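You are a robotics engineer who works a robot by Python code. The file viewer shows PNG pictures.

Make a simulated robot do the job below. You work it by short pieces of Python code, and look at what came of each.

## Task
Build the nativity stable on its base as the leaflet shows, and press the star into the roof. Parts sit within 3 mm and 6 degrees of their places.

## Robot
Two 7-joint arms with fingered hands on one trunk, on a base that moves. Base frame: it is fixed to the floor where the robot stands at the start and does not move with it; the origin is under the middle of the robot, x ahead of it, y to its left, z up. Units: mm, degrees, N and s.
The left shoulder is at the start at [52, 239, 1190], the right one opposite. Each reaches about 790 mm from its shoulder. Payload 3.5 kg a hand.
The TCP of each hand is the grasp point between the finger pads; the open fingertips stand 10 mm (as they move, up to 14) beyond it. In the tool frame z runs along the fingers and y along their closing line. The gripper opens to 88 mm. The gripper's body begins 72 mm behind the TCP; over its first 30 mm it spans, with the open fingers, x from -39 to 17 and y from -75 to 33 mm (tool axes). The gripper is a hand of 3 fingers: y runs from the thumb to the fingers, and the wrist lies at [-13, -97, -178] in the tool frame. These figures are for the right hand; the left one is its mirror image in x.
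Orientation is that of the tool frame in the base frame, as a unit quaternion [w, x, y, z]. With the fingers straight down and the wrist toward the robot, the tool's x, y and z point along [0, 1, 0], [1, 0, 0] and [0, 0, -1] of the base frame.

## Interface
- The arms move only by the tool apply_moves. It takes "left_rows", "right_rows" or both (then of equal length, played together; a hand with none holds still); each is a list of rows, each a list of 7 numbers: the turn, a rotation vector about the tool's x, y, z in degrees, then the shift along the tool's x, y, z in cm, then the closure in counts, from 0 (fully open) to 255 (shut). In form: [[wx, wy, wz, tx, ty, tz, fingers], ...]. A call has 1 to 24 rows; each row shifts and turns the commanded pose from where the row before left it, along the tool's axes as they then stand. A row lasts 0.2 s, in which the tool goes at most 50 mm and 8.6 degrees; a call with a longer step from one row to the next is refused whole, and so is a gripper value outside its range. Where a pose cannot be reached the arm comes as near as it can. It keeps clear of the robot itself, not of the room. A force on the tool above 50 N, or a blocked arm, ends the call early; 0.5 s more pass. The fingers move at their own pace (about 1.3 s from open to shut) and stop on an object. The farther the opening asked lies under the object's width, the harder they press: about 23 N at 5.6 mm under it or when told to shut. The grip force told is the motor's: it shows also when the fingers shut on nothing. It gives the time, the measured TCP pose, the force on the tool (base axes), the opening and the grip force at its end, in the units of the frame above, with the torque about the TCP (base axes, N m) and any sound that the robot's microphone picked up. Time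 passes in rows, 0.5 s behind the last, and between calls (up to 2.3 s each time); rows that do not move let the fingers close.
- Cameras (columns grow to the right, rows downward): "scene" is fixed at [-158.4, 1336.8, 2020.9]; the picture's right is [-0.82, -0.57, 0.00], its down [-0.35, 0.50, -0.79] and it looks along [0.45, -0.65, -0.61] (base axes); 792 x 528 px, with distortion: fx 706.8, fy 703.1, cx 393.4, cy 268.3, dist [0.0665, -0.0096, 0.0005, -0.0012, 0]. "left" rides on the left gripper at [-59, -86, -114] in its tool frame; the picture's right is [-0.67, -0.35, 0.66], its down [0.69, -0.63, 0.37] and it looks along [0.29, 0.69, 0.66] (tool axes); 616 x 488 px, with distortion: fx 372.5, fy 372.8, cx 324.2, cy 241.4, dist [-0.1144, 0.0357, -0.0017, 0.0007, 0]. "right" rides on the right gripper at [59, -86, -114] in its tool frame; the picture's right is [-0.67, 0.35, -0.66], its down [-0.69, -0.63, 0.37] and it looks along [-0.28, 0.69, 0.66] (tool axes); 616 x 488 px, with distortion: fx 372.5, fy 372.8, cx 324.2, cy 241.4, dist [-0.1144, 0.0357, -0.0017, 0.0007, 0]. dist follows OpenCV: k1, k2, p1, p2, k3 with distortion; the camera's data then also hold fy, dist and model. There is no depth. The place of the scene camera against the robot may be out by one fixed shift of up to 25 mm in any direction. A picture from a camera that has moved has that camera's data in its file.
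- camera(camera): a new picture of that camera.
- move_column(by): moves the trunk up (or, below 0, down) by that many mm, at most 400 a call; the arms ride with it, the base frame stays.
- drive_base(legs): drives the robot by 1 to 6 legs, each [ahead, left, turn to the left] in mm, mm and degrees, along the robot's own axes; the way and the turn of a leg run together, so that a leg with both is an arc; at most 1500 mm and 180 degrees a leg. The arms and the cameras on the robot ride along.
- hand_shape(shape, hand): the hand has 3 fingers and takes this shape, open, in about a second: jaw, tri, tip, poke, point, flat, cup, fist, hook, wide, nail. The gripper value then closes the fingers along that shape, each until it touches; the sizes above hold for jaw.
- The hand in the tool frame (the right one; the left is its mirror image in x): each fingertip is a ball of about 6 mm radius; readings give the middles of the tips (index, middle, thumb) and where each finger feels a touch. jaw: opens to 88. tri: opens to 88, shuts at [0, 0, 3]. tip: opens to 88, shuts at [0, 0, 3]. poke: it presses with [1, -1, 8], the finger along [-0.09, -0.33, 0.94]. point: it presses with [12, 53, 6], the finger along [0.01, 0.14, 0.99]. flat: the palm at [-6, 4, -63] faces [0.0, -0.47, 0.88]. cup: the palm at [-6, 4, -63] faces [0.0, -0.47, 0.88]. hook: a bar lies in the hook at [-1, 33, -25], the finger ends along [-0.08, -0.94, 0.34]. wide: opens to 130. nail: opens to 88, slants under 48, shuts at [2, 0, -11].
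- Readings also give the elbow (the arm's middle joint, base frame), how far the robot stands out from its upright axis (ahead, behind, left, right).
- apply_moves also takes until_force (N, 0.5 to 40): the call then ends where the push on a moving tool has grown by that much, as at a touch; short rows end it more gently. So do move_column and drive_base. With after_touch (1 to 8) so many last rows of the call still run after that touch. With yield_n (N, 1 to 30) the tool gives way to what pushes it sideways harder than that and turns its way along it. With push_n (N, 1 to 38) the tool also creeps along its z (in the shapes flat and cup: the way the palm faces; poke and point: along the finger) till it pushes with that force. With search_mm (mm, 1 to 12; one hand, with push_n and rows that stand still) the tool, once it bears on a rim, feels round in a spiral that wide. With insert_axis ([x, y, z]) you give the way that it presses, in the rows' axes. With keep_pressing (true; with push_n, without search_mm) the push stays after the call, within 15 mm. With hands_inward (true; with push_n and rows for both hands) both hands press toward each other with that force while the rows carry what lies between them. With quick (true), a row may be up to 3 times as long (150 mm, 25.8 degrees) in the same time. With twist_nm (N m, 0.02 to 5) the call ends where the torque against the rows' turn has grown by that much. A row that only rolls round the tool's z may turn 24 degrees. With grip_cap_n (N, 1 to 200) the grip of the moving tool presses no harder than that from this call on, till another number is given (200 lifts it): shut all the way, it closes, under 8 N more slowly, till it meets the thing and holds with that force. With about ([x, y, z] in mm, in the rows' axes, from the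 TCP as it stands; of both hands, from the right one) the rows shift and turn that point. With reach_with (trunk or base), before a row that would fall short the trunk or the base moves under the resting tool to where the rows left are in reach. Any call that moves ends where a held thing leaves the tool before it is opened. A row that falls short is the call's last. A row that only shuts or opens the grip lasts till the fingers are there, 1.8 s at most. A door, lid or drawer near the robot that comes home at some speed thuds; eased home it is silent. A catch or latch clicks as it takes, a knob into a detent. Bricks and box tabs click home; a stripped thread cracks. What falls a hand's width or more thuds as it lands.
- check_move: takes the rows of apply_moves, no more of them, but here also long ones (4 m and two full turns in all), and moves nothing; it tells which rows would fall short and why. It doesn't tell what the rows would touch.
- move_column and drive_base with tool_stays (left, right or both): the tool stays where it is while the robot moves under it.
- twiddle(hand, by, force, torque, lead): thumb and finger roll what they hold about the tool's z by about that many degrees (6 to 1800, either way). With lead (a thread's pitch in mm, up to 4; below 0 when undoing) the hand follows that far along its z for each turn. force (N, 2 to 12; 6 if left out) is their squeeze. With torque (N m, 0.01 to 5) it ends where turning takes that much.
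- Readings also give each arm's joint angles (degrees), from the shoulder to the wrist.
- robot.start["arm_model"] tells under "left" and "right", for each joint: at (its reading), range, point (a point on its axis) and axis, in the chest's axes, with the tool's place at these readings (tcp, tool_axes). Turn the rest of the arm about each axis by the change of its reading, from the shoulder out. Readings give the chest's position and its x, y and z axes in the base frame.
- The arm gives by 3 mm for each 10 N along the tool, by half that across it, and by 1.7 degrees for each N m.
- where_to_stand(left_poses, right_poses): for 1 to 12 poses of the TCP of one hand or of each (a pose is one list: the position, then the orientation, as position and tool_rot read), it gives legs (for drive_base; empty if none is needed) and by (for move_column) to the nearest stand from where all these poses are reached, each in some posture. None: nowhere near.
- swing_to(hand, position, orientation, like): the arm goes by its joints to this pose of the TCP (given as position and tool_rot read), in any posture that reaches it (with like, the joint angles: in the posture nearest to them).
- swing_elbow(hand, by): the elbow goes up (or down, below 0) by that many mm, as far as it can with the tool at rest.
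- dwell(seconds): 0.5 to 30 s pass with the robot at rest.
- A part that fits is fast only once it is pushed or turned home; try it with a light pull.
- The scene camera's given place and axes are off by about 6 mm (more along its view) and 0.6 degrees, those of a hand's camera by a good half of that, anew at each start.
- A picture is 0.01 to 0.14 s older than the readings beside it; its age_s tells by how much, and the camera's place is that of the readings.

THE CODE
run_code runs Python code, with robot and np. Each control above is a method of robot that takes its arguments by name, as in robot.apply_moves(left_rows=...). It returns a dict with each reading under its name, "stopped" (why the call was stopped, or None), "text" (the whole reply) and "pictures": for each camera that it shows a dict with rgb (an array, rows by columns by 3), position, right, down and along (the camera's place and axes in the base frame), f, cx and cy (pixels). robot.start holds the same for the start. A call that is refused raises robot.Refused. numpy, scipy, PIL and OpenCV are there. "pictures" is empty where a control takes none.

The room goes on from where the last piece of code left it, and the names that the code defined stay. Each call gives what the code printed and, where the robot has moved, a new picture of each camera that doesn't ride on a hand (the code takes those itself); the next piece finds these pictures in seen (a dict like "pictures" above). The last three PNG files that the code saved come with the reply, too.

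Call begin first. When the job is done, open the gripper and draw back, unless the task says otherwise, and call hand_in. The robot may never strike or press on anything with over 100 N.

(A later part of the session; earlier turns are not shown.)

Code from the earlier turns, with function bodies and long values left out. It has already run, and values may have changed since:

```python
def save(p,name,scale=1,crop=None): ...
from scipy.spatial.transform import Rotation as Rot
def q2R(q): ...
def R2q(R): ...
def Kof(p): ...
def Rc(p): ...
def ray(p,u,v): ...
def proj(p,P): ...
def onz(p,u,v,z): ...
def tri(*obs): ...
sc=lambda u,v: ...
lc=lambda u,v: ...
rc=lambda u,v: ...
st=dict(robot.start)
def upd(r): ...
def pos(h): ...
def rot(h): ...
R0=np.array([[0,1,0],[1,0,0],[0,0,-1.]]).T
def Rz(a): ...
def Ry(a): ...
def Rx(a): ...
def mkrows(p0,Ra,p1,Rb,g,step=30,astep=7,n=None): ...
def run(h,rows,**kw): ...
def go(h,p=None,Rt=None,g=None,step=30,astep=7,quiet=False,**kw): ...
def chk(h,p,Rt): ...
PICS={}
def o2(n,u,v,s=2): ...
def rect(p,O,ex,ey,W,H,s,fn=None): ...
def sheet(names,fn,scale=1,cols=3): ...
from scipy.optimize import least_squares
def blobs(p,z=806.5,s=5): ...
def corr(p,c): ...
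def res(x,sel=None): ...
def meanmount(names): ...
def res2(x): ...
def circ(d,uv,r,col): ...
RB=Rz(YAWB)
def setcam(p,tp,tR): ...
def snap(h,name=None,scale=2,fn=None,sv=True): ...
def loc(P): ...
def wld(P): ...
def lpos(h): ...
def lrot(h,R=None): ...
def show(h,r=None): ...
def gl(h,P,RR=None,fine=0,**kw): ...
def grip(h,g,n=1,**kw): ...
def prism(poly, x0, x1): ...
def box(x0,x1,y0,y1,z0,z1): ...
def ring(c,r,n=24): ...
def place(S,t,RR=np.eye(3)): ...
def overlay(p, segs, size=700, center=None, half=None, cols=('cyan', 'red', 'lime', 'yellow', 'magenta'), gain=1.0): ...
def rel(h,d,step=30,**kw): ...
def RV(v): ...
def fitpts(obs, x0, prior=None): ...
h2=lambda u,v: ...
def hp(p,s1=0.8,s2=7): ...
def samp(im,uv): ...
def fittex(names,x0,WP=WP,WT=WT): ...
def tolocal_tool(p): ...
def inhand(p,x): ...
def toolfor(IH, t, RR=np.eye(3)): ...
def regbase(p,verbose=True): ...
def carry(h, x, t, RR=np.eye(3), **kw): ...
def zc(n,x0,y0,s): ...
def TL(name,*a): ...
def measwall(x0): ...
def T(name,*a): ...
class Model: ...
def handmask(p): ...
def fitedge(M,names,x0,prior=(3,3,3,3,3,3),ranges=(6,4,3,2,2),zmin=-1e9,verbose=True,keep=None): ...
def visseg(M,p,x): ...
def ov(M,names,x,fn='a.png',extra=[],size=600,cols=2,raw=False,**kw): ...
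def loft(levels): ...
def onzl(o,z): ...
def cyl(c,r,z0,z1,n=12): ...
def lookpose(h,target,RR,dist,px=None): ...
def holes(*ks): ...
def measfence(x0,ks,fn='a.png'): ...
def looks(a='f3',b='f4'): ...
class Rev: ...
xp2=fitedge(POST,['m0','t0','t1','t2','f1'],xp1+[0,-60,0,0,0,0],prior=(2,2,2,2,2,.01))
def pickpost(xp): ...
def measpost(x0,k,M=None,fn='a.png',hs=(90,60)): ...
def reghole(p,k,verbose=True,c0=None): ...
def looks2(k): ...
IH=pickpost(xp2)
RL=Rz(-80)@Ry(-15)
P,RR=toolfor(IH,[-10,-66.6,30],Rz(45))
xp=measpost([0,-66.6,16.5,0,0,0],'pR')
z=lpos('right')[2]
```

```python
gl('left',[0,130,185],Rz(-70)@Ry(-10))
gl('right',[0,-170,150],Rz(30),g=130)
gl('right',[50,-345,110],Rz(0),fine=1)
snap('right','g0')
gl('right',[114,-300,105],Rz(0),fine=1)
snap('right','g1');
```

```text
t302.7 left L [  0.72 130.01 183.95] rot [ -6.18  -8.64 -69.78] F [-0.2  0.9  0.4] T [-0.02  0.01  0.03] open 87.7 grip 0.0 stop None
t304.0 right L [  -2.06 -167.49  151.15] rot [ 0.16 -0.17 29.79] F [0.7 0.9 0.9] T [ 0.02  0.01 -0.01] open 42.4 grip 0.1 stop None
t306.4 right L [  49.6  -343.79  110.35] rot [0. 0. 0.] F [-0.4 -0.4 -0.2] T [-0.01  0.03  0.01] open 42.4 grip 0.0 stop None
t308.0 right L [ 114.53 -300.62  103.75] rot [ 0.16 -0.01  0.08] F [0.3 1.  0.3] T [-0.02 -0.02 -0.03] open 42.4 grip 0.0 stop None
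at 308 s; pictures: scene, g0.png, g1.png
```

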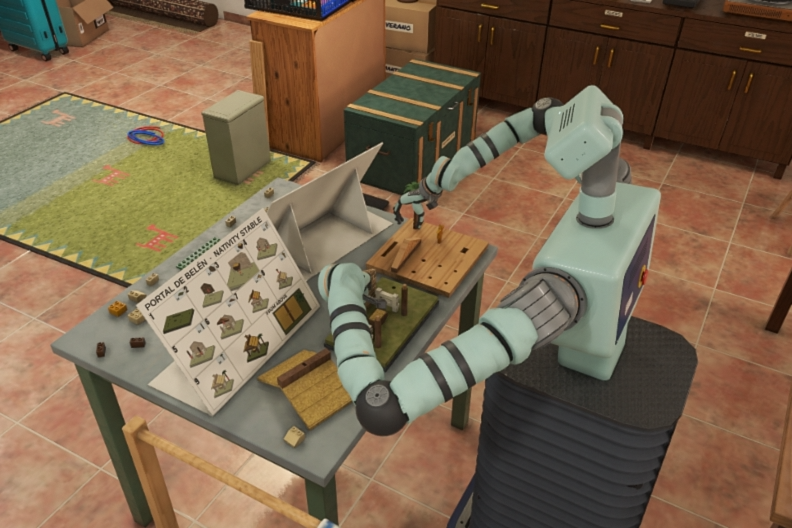

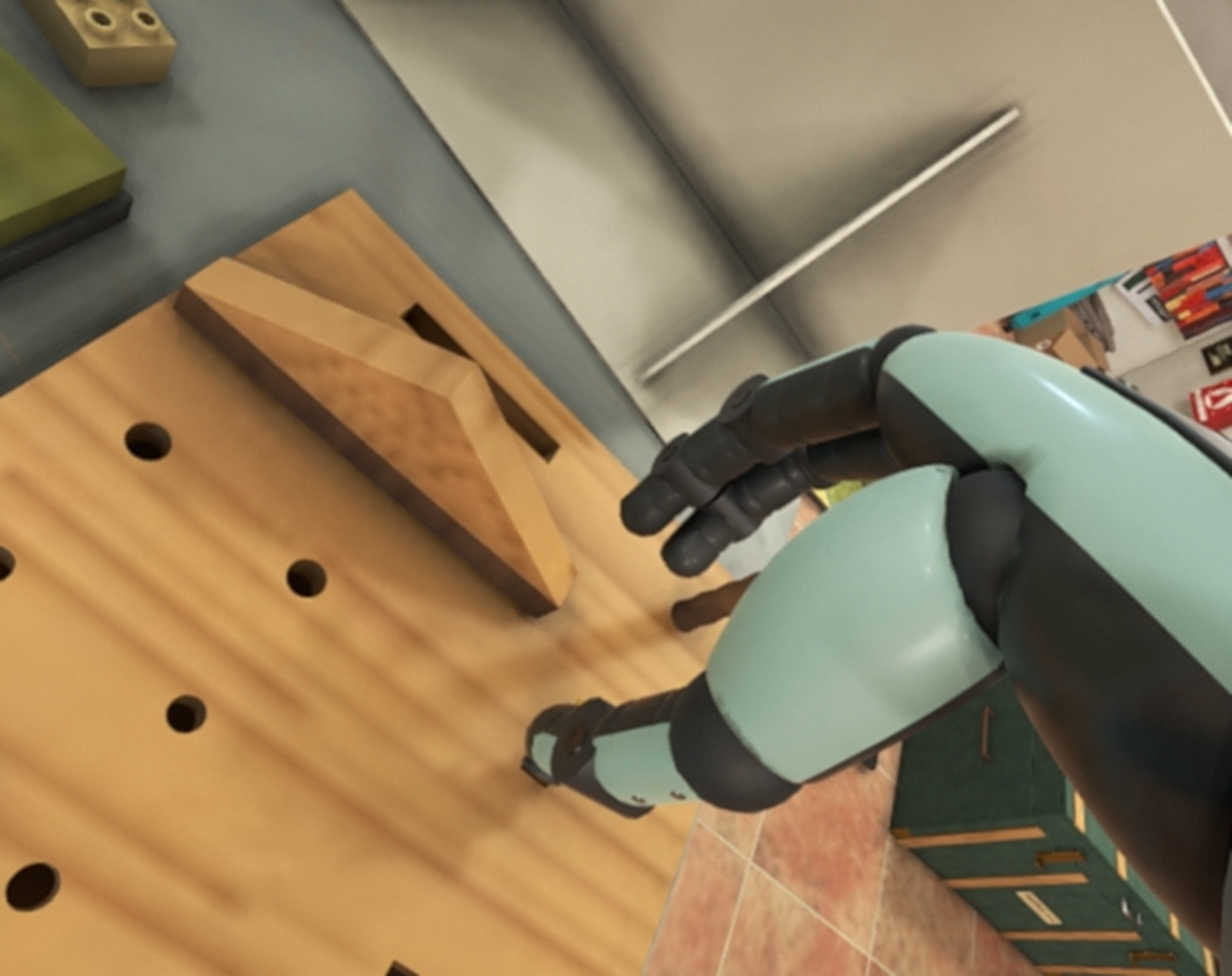

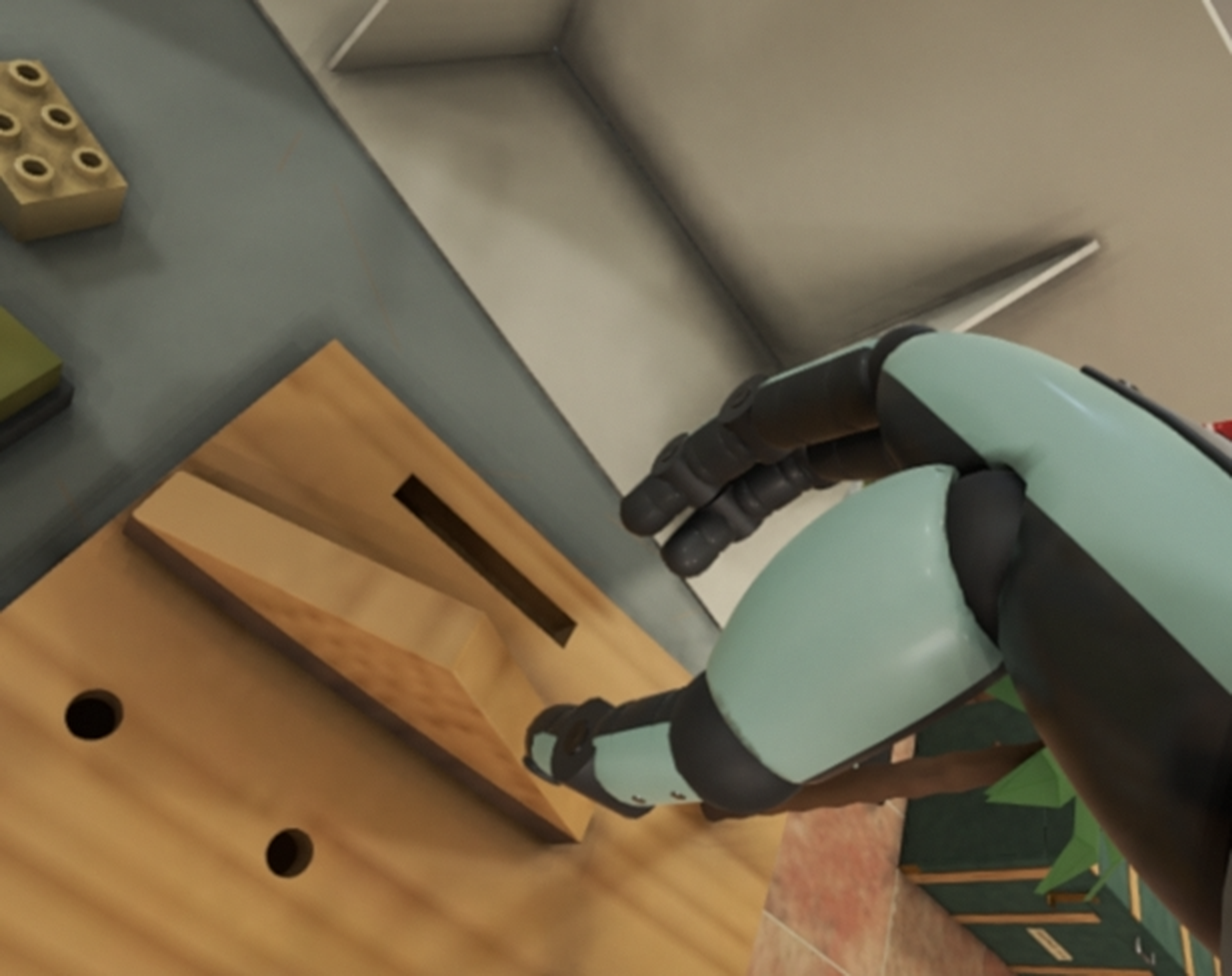

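```python
T('apex f',('g0',448,398),('g1',451,670),('m0',367,156))
T('apex b',('g0',478,365),('g1',483,613),('m0',392,140))
T('L top f',('g0',184,284),('g1',132,514))
T('L top b',('g0',223,257),('g1',182,470))
T('L bot f',('g0',174,306),('g1',124,533))
T('R top f',('g0',560,608),('g1',578,843),('m0',473,376))
T('R bot f',('g0',537,618),('g1',557,843),('m0',455,391))
T('R top b',('g0',575,574),('m0',489,355))
GAB=Model([box(-8.8,8.8,-79.5,79.5,0,13),prism([(-79.5,13),(79.5,13),(0,58.6)],-8.8,8.8)])
xg=fitedge(GAB,['g0','g1','p1','t0'],[116,-292,-4,0,0,0],ranges=(10,6,4,3,2))
ov(GAB,['g0','g1','p1','t0'],xg,size=700)
```

```text
apex f           L [ 106.48 -292.     52.63]  e [0.19 0.2  0.15]
apex b           L [ 124.26 -291.14   51.71]  e [0.81 0.24 0.63]
L top f          L [ 104.31 -211.63    5.89]  e [0.24 0.24]
L top b          L [ 121.72 -211.02    6.41]  e [0.06 0.06]
L bot f          L [ 102.75 -212.29   -4.55]  e [0.09 0.09]
R top f          L [ 109.62 -371.62    8.13]  e [0.48 0.85 0.45]
R bot f          L [ 109.7  -371.6    -5.73]  e [0.47 0.49 0.3 ]
R top b          L [ 125.81 -370.7     7.68]  e [0.08 0.08]
edge [ 114.89 -291.18   -4.08    0.14   -0.71    2.32] n [330, 310, 268, 351] mad 0.29
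at 308 s; pictures: a.png
```

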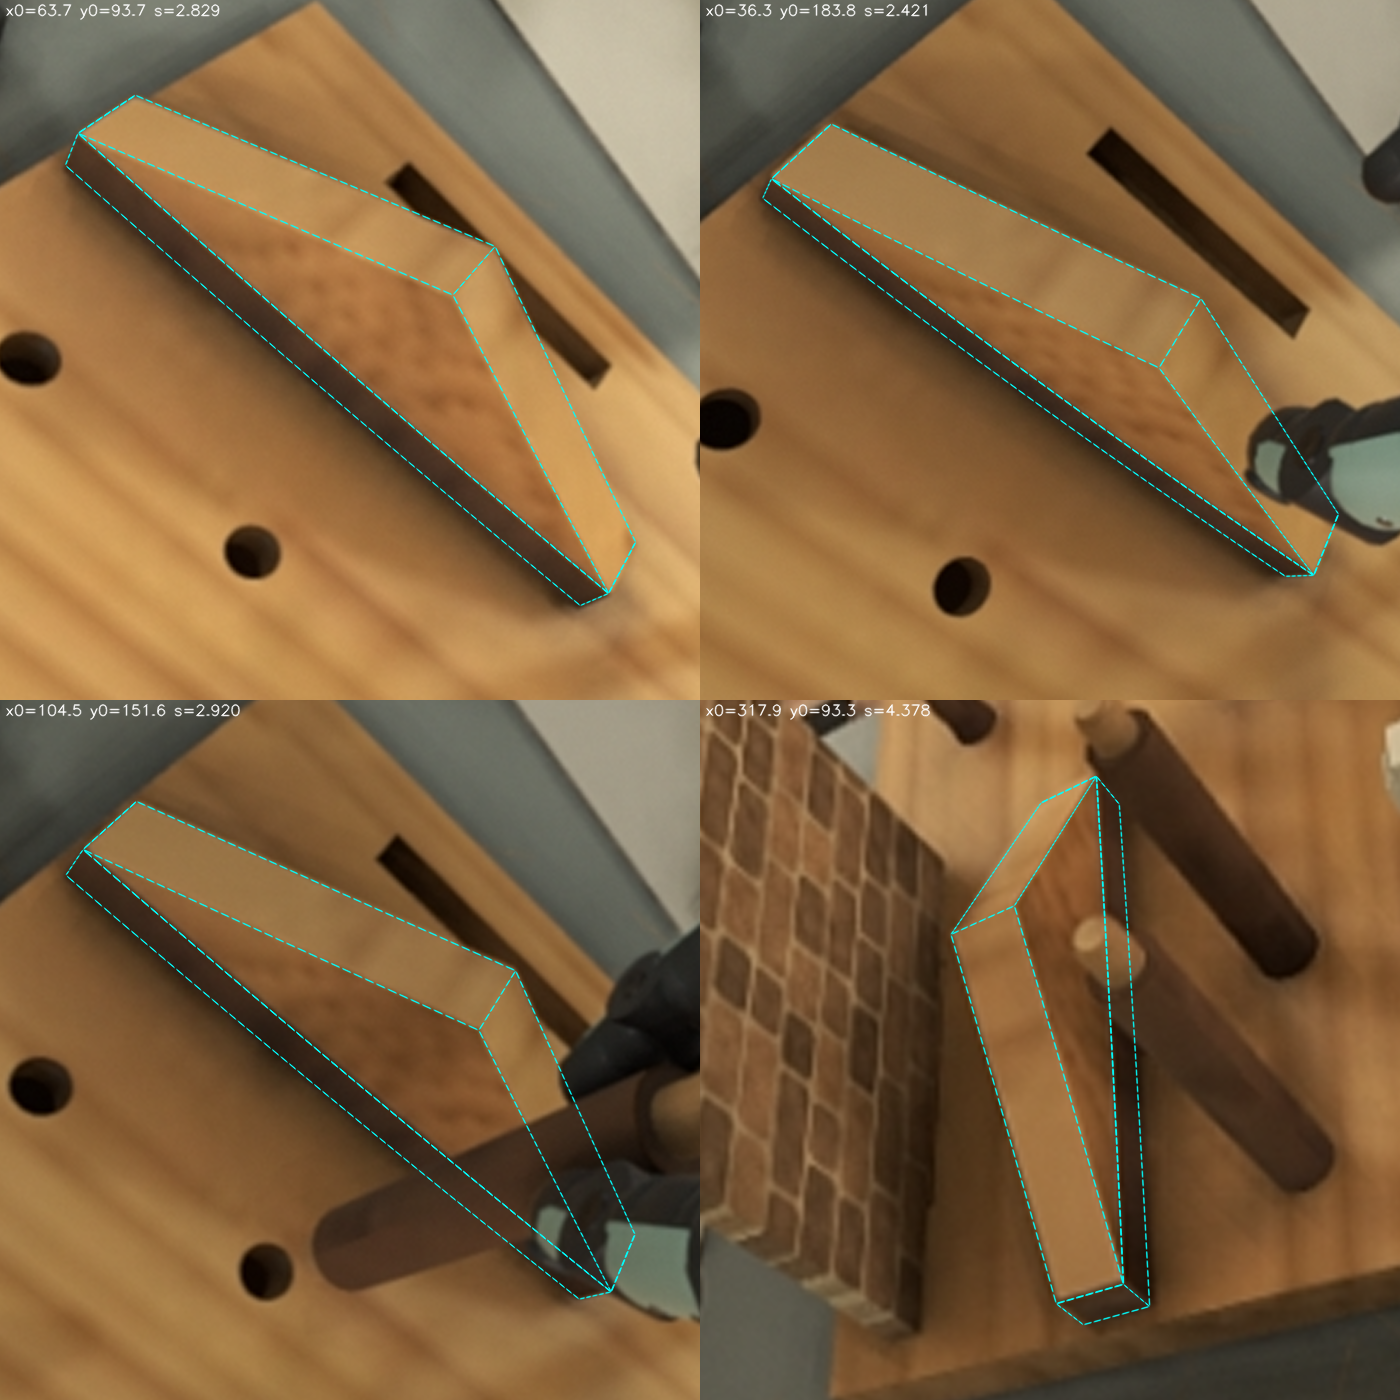

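```python
GAB=Model([box(-8.7,8.7,-79.7,79.7,0,12.3),prism([(-79.7,12.3),(79.7,12.3),(0,57.8)],-8.7,8.7)])
xg=fitedge(GAB,['g0','g1','p1','t0'],[114.8,-291.2,-4.5,0,0,2.3],prior=(2,2,2,.3,.3,2))
gl('right',[xg[0],xg[1],68],Rz(xg[5]),g=150,fine=1)
gl('right',[xg[0],xg[1],30],Rz(xg[5]),until_force=4)
grip('right',195,2)
grip('right',255,3,grip_cap_n=15)
z0=lpos('right')[2]
rel('right',[0,0,15],step=4,until_force=8)
rel('right',[0,0,35],step=10)
p=snap('right','g2')
x_=fitedge(GAB,['g2'],xg+[0,0,loc(p['tp'])[2]-z0,0,0,0],prior=(2,2,.5,3,3,3),ranges=(10,6,4,3,2))
IH=inhand(p,x_);print(IH[0],np.degrees(Rot.from_matrix(R0@IH[1]).as_rotvec()))
ov(GAB,['g2'],x_,gain=1.2,raw=True,size=700)
```

```text
edge [ 114.83 -291.22   -3.42    0.18   -0.73    2.33] n [291, 292, 246, 343] mad 0.27
t309.5 right L [ 114.43 -291.47   67.95] rot [-0.25 -0.07  2.52] F [-0.2 -0.1 -1. ] T [0.01 0.03 0.  ] open 35.6 grip 0.1 stop None
t311.4 right L [ 116.48 -290.95   30.05] rot [ 0.39 -0.26  2.35] F [-0.  -0.3 -0.2] T [ 0.02  0.03 -0.01] open 35.7 grip 0.1 stop None
t312.9 right L [ 116.48 -290.95   30.25] rot [ 0.39 -0.26  2.35] F [-0.3  0.2  0.6] T [-0.   -0.01 -0.01] open 20.0 grip 0.2 stop None
    {'left_mean force': [0.0, -0.02, -0.06], 'right_mean force': [-0.1, -0.06, 0.04]}
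    tips [[7.1, 16.3, 3.5], [-6.9, 17.5, 4.1], [-0.2, -16.8, 2.8]]
t314.1 right L [ 116.43 -290.44   29.65] rot [ 0.39 -0.26  2.35] F [-1.  -1.1  0.3] T [-0.02  0.02  0.02] open 12.8 grip 14.9 stop None
    {'left_mean force': [0.32, 0.11, 0.13], 'right_mean force': [0.24, -0.01, 0.0], 'right_touch': [[6.3, 8.9, 3.4], [-7.5, 9.7, 3.1], [0.6, -8.5, 2.1]]}
    tips [[8.2, 12.5, 3.0], [-6.9, 11.2, 3.2], [-0.7, -13.0, 2.2]]
t315.3 right L [ 116.57 -291.06   44.55] rot [ 0.39 -0.26  2.35] F [-1.1 -0.4 -1.2] T [-0.03  0.    0.01] open 12.7 grip 15.1 stop None
    {'right_touch': [[7.0, 9.6, 3.0], [-7.2, 8.2, 3.9], [-0.9, -8.7, 2.0]]}
t316.4 right L [ 115.83 -290.39   79.55] rot [ 0.39 -0.26  2.35] F [ 0.3  0.9 -0.8] T [-0.01  0.01 -0.02] open 12.7 grip 15.0 stop None
    {'right_touch': [[7.1, 9.1, 2.5], [-6.9, 9.4, 3.0], [-0.8, -8.5, 1.9]]}
edge [ 112.68 -291.86   48.13    1.47    0.29    3.09] n [299] mad 0.24
[-1.36 -3.16 31.53] [1.07 0.51 0.69]
at 316 s; pictures: scene, g2.png, a.png
```

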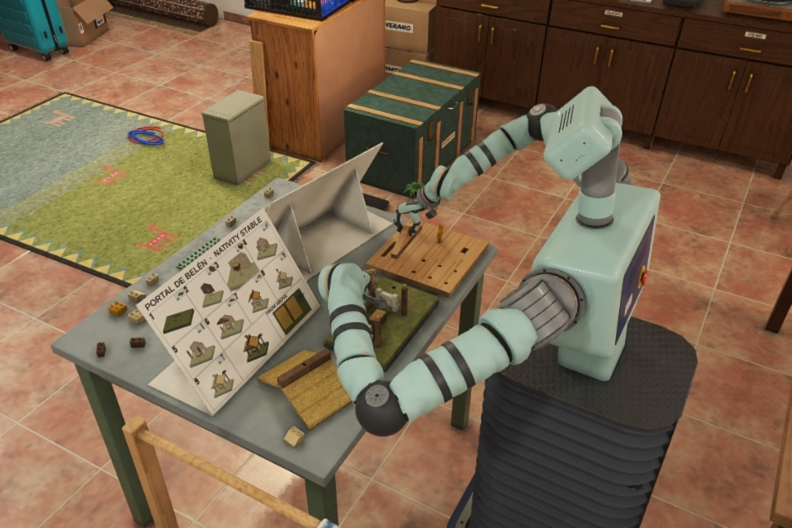

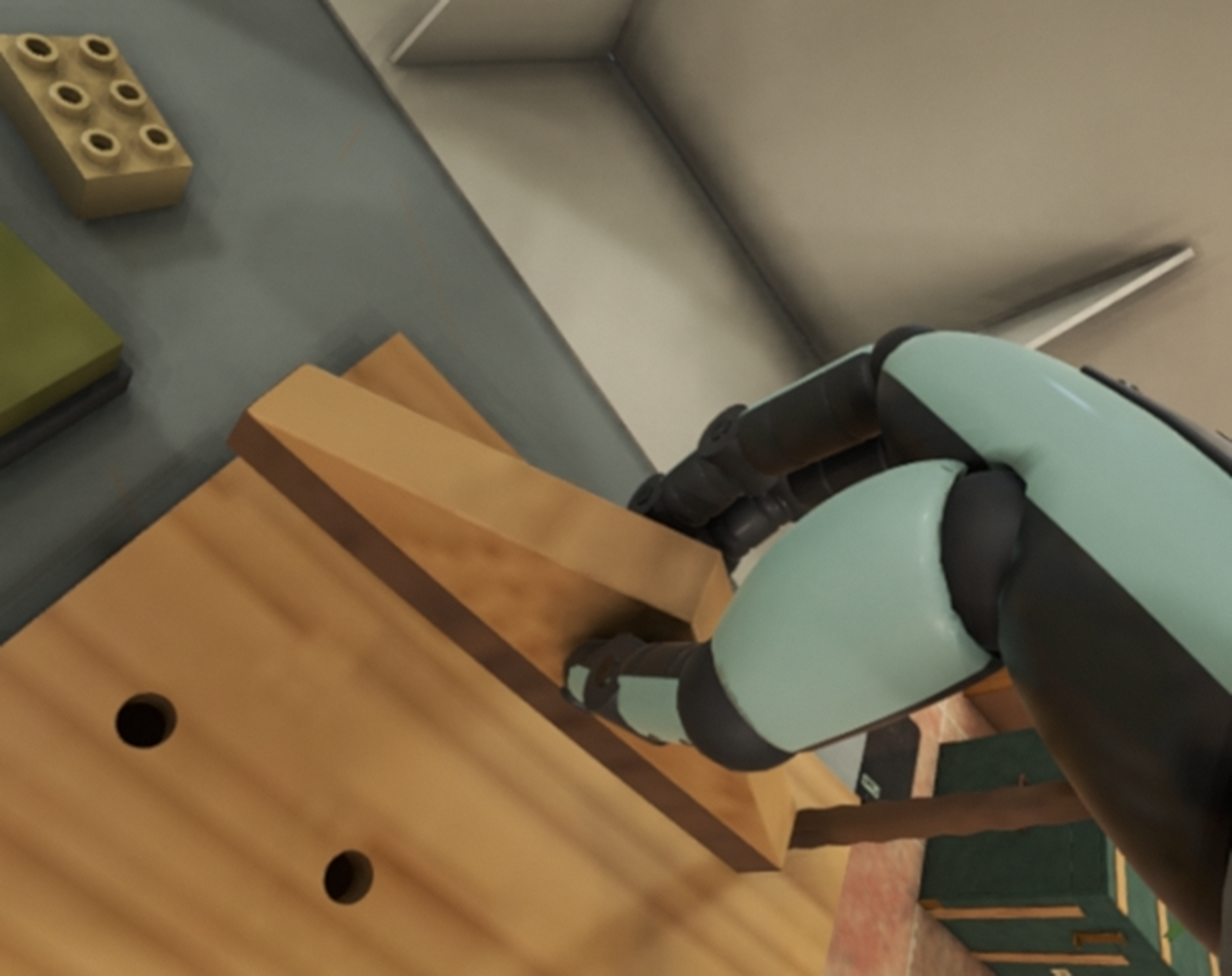

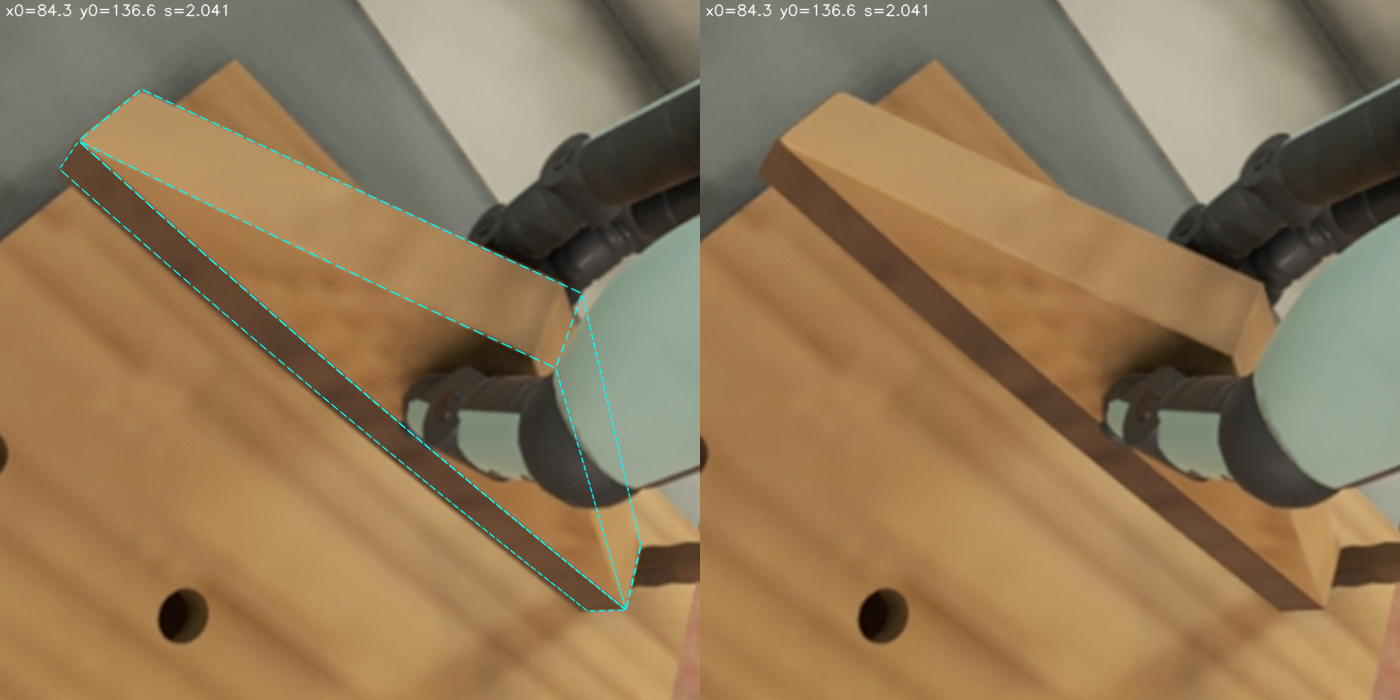

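```python
def gpt(k,d):
    t,l,b,a=d
    return np.array({'af':[-t,0,a],'ab':[t,0,a],'Ltf':[-t,l,b],'Ltb':[t,l,b],'Lbf':[-t,l,0],'Rtf':[-t,-l,b],'Rbf':[-t,-l,0],'Rtb':[t,-l,b]}[k])
PK={'g0':dict(af=(448,398),ab=(478,365),Ltf=(184,284),Ltb=(223,257),Lbf=(174,306),Rtf=(560,608),Rbf=(537,618),Rtb=(575,574)),
'g1':dict(af=(451,670),ab=(483,613),Ltf=(132,514),Ltb=(182,470),Lbf=(124,533),Rtf=(578,843),Rbf=(557,843)),
'm0':dict(af=(367,156),ab=(392,140),Rtf=(473,376),Rbf=(455,391),Rtb=(489,355)),
'g2':dict(Ltf=(248,411),Ltb=(306,364),Lbf=(226,443),af=(692,627),ab=(722,552),Rtf=(783,869),Rbf=(738,871),Rtb=(797,812))}
def f(x):
    o=[]
    for n,pk in PK.items():
        X=x[10:16] if n=='g2' else x[4:10]
        for k,uv in pk.items(): o+=list(proj(PICS[n],wld(RV(X[3:])@gpt(k,x[:4])+X[:3]))[0]-h2(*uv))
    return np.r_[o,x[7:9]*3]
s=least_squares(f,np.r_[8.7,79.7,12.3,57,xg,x_]);print(s.x[:4],s.x[4:10],s.x[10:],np.std(s.fun))
t_,l_,b_,a_=s.x[:4]
GAB=Model([box(-t_,t_,-l_,l_,0,b_),prism([(-l_,b_),(l_,b_),(0,a_)],-t_,t_)])
x_=fitedge(GAB,['g2'],s.x[10:],ranges=(3,2,2))
IH=inhand(PICS['g2'],x_);print(IH[0],np.degrees(Rot.from_matrix(R0@IH[1]).as_rotvec()))
ov(GAB,['g2'],x_,gain=1.2,raw=True,size=700)
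```

```text
[ 8.59 79.96 14.19 58.93] [ 115.33 -291.52   -6.66    0.02   -0.01    2.22] [ 114.26 -291.81   43.57   -0.55   -0.03    1.87] 0.6656371001046628
edge [ 113.72 -291.47   43.61   -0.83    1.42    1.74] n [311] mad 0.06
[-1.04 -2.13 36.06] [-1.22  1.69 -0.66]
at 316 s; pictures: a.png
```

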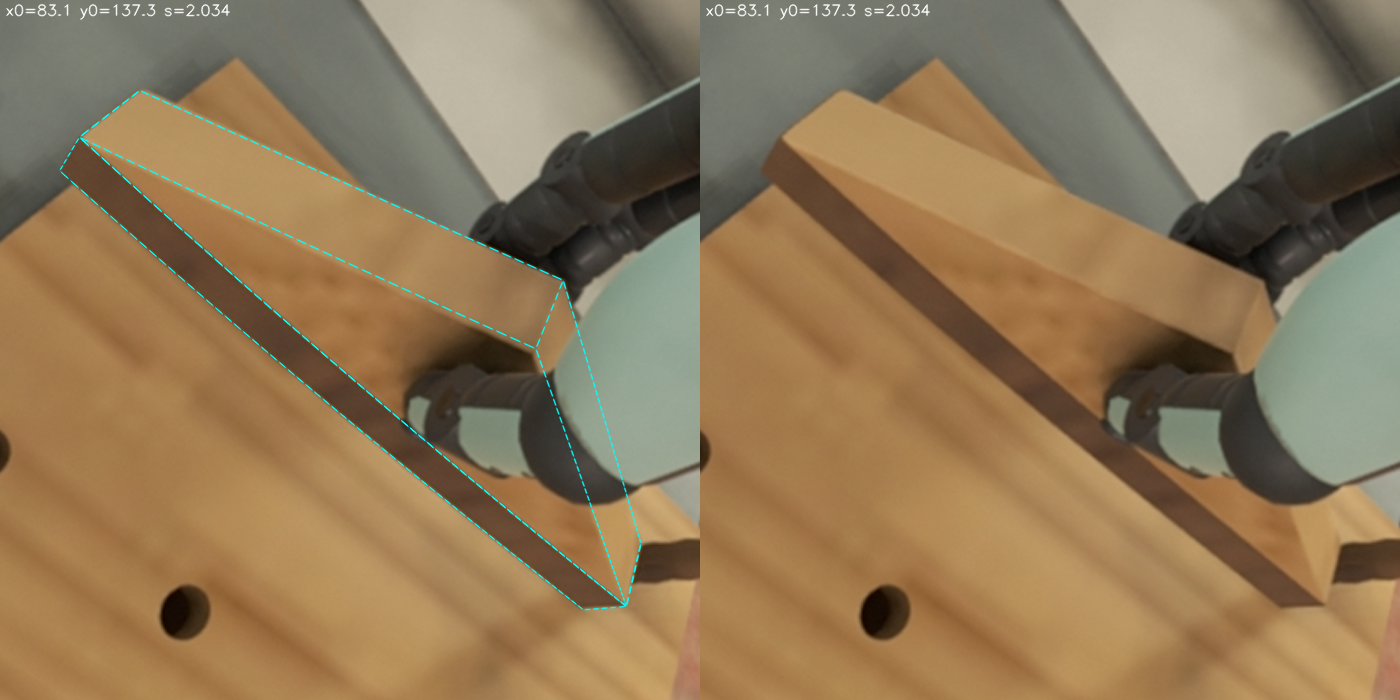

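```python
t_,l_,b_,a_=8.88,79.92,14.3,58.9
GAB=Model([box(-t_,t_,-l_,l_,0,b_),prism([(-l_,b_),(l_,b_),(0,a_)],-t_,t_)])
x_=fitedge(GAB,['g2'],x_,ranges=(4,3,2,2));IH=inhand(PICS['g2'],x_)
RL=Rz(-50)@Ry(-30)
P=lookpose('left',[0,10,95],RL,340,px=(430,220))
chk('left',wld(P),RB@RL@R0)
gl('left',P+[0,0,25],RL)
gl('left',P,RL)
print(st['left_joint angles'],loc(st['left_elbow']))
rel('right',[-20,0,90],step=20)
gl('right',[0,-180,175],Rz(0),step=20)
P,RR=toolfor(IH,[0,0,125]);print(P)
gl('right',P+[0,0,15],RR,step=20)
gl('right',P,RR,step=8)
snap('right','f3');snap('left','f4');
```

```text
edge [ 114.22 -291.5    43.55   -0.71    0.54    1.8 ] n [326] mad 0.25
cam [-214.7   239.04  225.55] tcp [-83.2  176.24 171.02] dir [ 0.63 -0.67 -0.38]
every row is in reach
left fingertips at the last pose, as now bent (base frame): [[484.0, 405.0, 999.0], [494.0, 414.0, 999.0], [426.0, 470.0, 951.0]]
t317.9 left L [-83.79 175.79 199.25] rot [-13.27 -28.37 -48.87] F [ 0.2 -0.9  0.7] T [0.02 0.03 0.  ] open 87.7 grip 0.0 stop None
    {'right_touch': [[7.8, 9.4, 2.9], [-6.9, 8.4, 2.7], [0.0, -9.0, 1.9]]}
t319.0 left L [-79.73 177.54 169.85] rot [-12.82 -27.79 -48.86] F [-0.3  0.5  0.3] T [ 0.01 -0.03  0.  ] open 87.7 grip 0.0 stop None
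    {'right_touch': [[7.1, 7.7, 3.5], [-7.2, 8.5, 3.3], [-1.0, -8.4, 2.6]]}
[-5.5, 73.5, -6.2, 136.1, 87.9, -27.6, -8.7] [-407.12  496.75  285.65]
t320.4 right L [  96.   -287.64  169.05] rot [ 0.39 -0.42  2.35] F [ 0.5  0.1 -1. ] T [0. 0. 0.] open 11.1 grip 14.5 stop None
    {'right_touch': [[7.0, 8.4, 3.1], [-7.6, 8.5, 3.5], [-0.5, -8.6, 2.3]]}
t322.6 right L [  -1.02 -184.25  173.65] rot [-0.23  0.42 -0.24] F [-0.2  0.1 -0.3] T [-0.03 -0.02  0.  ] open 11.9 grip 15.2 stop None
    {'right_touch': [[6.8, 8.9, 3.3], [-6.7, 9.0, 3.4], [-0.6, -9.1, 1.1]]}
[  1.12   0.41 161.15]
t325.6 right L [  0.91   4.31 178.55] rot [ 1.02 -0.77  0.4 ] F [-0.3  0.4 -1. ] T [ 0.02 -0.02 -0.01] open 11.9 grip 14.3 stop None
    {'right_touch': [[7.4, 9.3, 3.2], [-7.0, 9.5, 2.8], [0.4, -8.6, 2.0]]}
t326.7 right L [  2.37  -1.84 160.65] rot [ 1.25 -1.19  0.81] F [ 0.6 -1.1 -0.9] T [-0.03 -0.04  0.  ] open 11.9 grip 15.1 stop None
    {'right_touch': [[7.3, 9.8, 3.0], [-7.2, 9.1, 2.9], [-0.1, -9.1, 1.6]]}
at 327 s; pictures: scene, f3.png, f4.png
```

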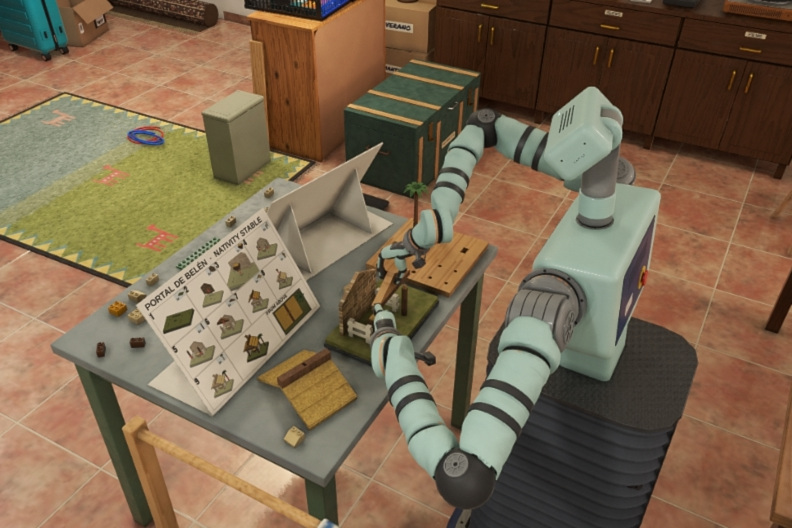

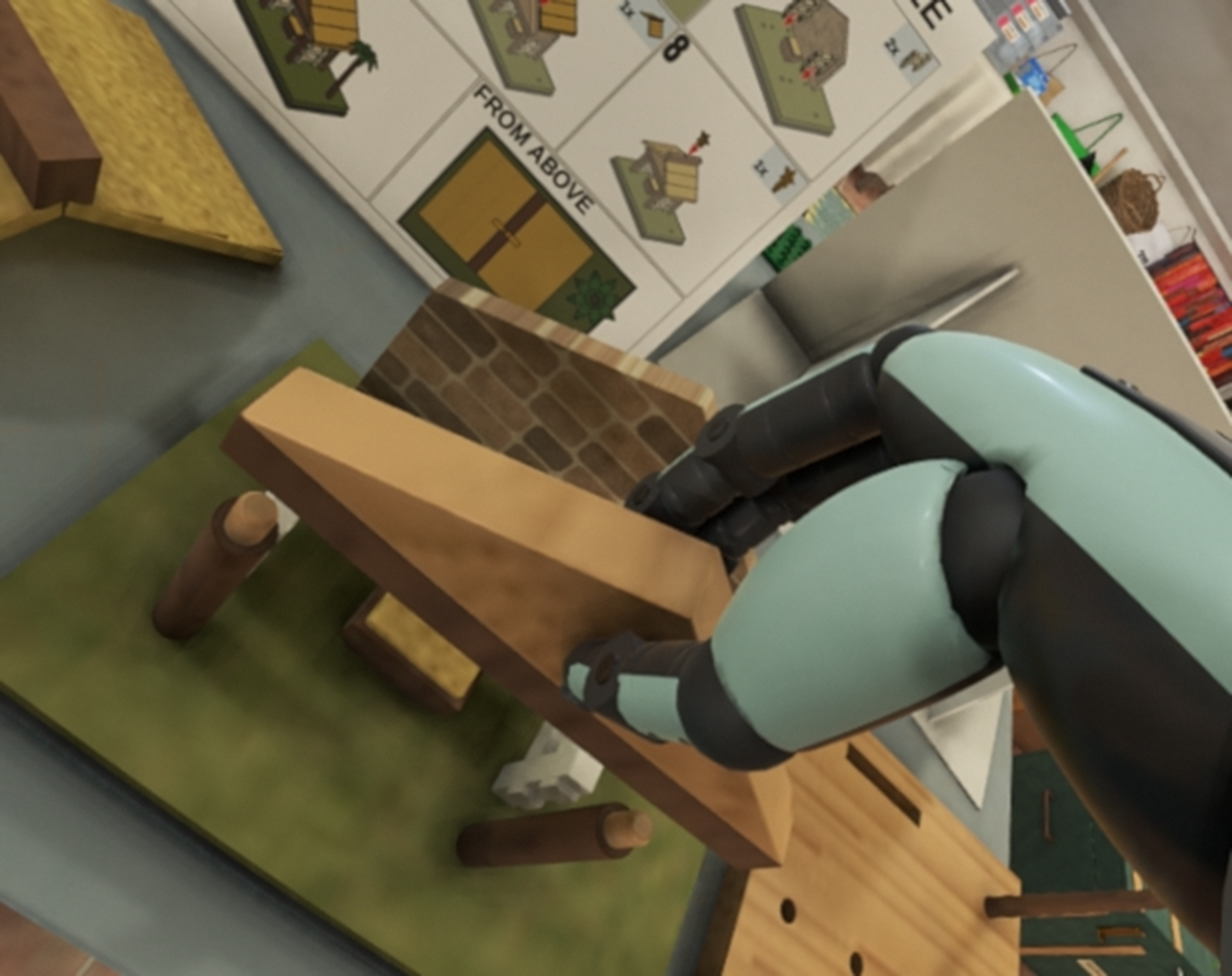

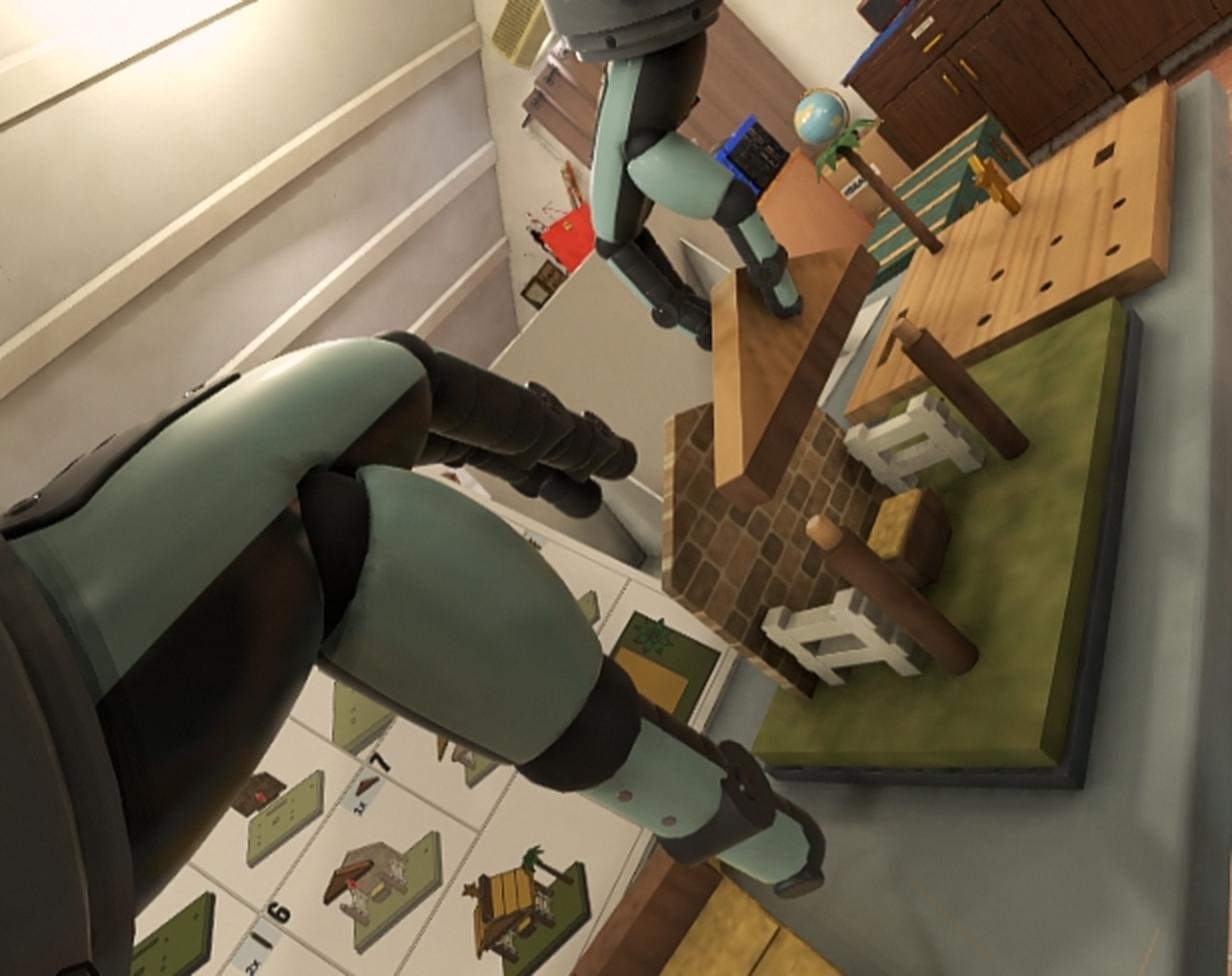

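```python
class Multi:
    def __init__(s,items): s.items=items
    def vis(s,cam):
        P=[];D=[];V=[]
        for M,o in s.items:
            v=M.vis(cam-o);P.append(M.P+o);D.append(M.D);V.append(v)
        s.P=np.concatenate(P);s.D=np.concatenate(D);return np.concatenate(V)
POST=Rev([(7.77,0,84.5),(4.85,84.5,94.5)])
POSTS=Multi([(POST,np.array([0,66.6,2.])),(POST,np.array([0,-66.6,2.]))])
def regmodel(n,M,keep=None,prior=(.8,.8,.8,.15,.15,.15),verbose=True):
    x=fitedge(M,[n],np.zeros(6),prior=prior,ranges=(4,3,2,2),verbose=verbose,keep=keep)
    p=PICS[n];Rm=RV(x[3:]);t=Rm.T@(loc(p['tp'])-x[:3]);setcam(p,wld(t),RB@Rm.T@RB.T@p['tR']);return x
def measgab(x0,zmax=200,fn='a.png'):
    for n in('f3','f4'): regmodel(n,POSTS,keep=lambda P:P[:,2]<zmax)
    x=fitedge(GAB,['f3','f4'],x0,ranges=(8,5,3,2,2))
    hl=[x[:3]+RV(x[3:])@[0,sy*66.6,0] for sy in(1,-1)];print('holes',*hl,'tcp',loc(PICS['f3']['tp']))
    HH=place(np.concatenate([ring([0,66.6,0],5.4),ring([0,-66.6,0],5.4)]),x[:3],RV(x[3:]))
    sheet([overlay(n,[visseg(GAB,n,x),visseg(POSTS,n,np.zeros(6)),HH],center=[0,sy*66.6,x[2]-5],half=hh,gain=1.4) for sy in(1,-1) for n,hh in(('f3',55),('f4',40))],fn,1,2)
    return x
xg=measgab([0,0,125,0,0,0])
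```

```text
edge [-0.07 -0.57 -1.17  0.2   0.01  0.32] n [233] mad 0.29
edge [-3.79  3.57  1.48  0.96  0.71  0.97] n [245] mad 0.24
edge [  2.76  -3.4  121.96  -1.     1.91   0.34] n [274, 320] mad 0.25
holes [  2.34  63.19 120.8 ] [  3.18 -69.99 123.11] tcp [  2.38  -1.02 161.79]
at 327 s; pictures: a.png
```

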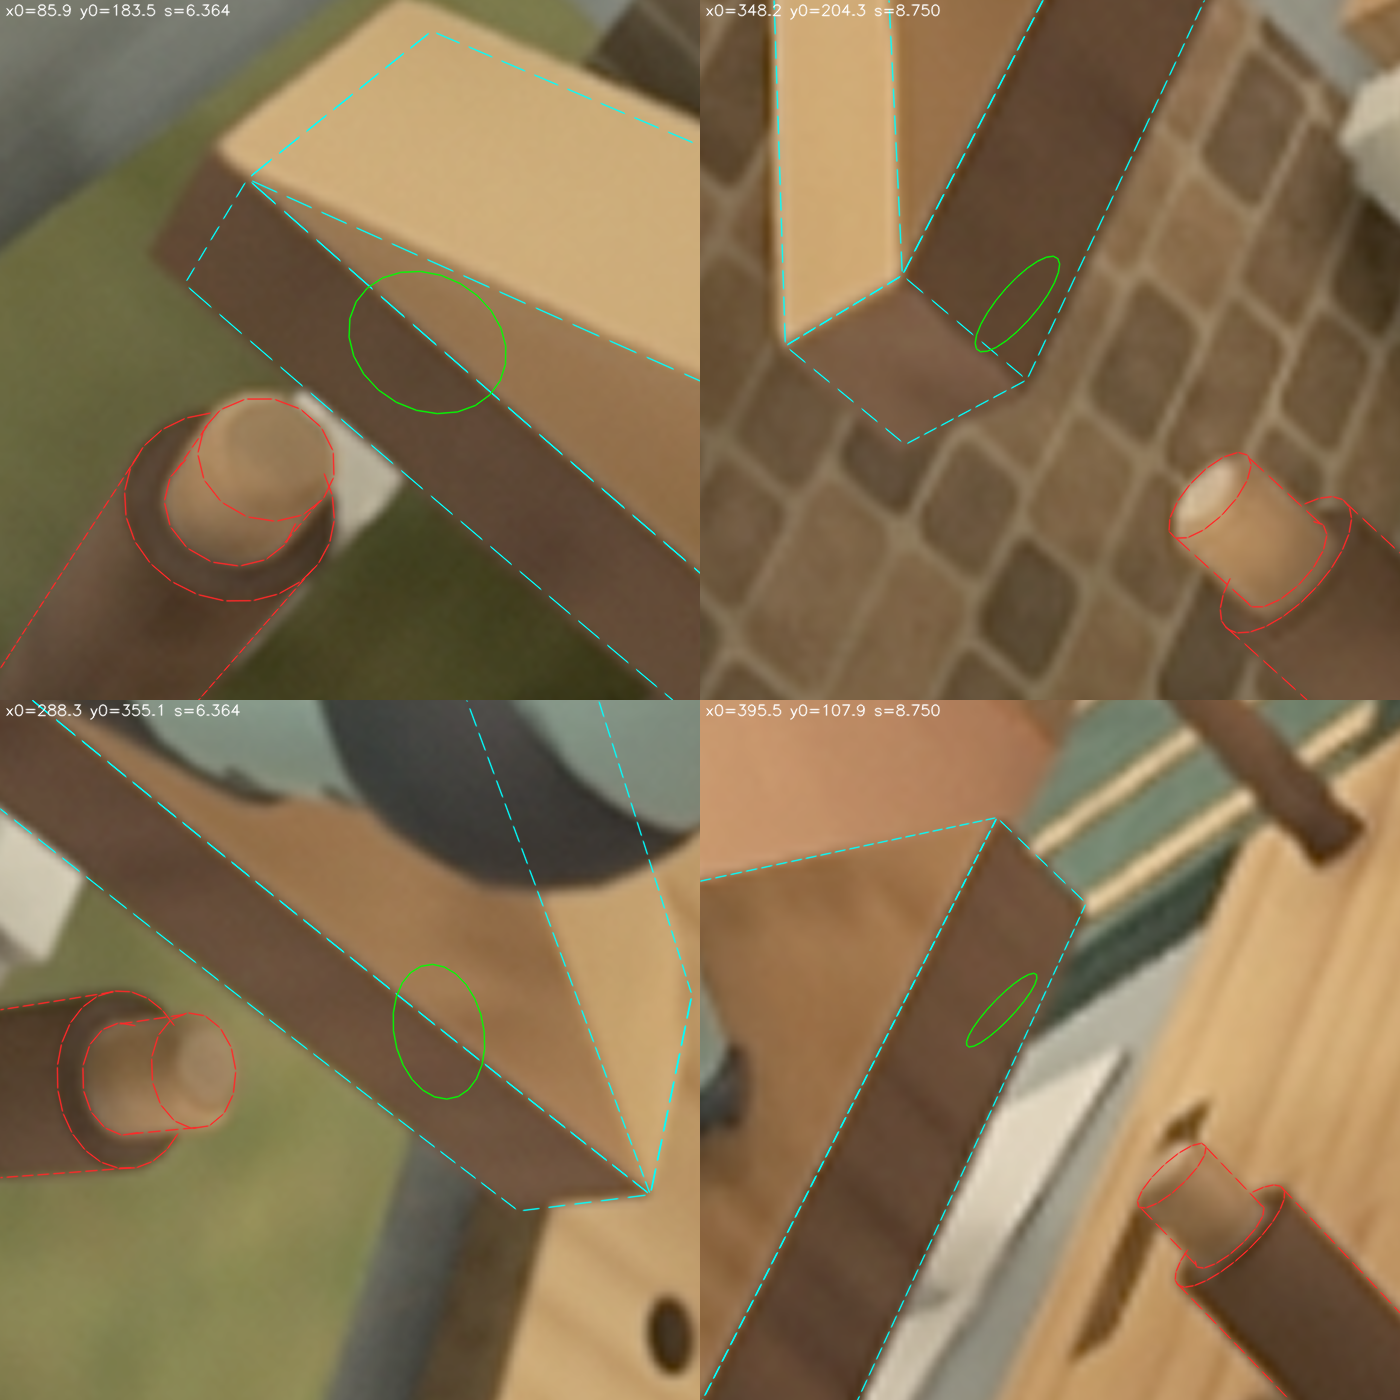

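```python
def measgab(x0,zmax=200,fn='a.png'):
    snap('right','f3',sv=False);snap('left','f4',sv=False)
    tops=[];segs=[]
    for sy in(1,-1):
        xp=fitedge(POST,['f3','f4'],[0,sy*66.6,3,0,0,0],prior=(3,3,3,1,1,.01),keep=lambda P:(P[:,2]<zmax)&(P[:,2]>30));tops.append(xp[:3]+RV(xp[3:])@[0,0,92]);segs.append(xp)
    x=fitedge(GAB,['f3','f4'],x0,ranges=(10,8,5,3,2,2))
    hl=[x[:3]+RV(x[3:])@[0,sy*66.6,0] for sy in(1,-1)];print('holes',*hl,'tops',*tops,'tcp',loc(PICS['f3']['tp']))
    HH=place(np.concatenate([ring([0,66.6,0],5.4),ring([0,-66.6,0],5.4)]),x[:3],RV(x[3:]))
    sheet([overlay(n,[visseg(GAB,n,x),visseg(POST,n,xp),HH],center=[0,sy*66.6,x[2]-5],half=hh,gain=1.4) for sy,xp in zip((1,-1),segs) for n,hh in(('f3',55),('f4',40))],fn,1,2)
    return x,tops
xg,tops=measgab([1,0,124,0,0,0])
```

```text
edge [-0.31 65.83  2.36 -0.01 -0.25  0.  ] n [82, 78] mad 0.33
edge [ -0.55 -65.73   2.48   0.34  -0.03   0.  ] n [87, 93] mad 0.19
edge [  1.46  -2.1  123.4   -0.13   0.93   1.09] n [321, 323] mad 0.27
holes [  0.19  64.49 123.25] [  2.74 -68.69 123.54] tops [-0.71 65.84 94.35] [ -0.6  -66.27  94.48] tcp [  2.36  -2.15 160.62]
at 327 s; pictures: a.png
```

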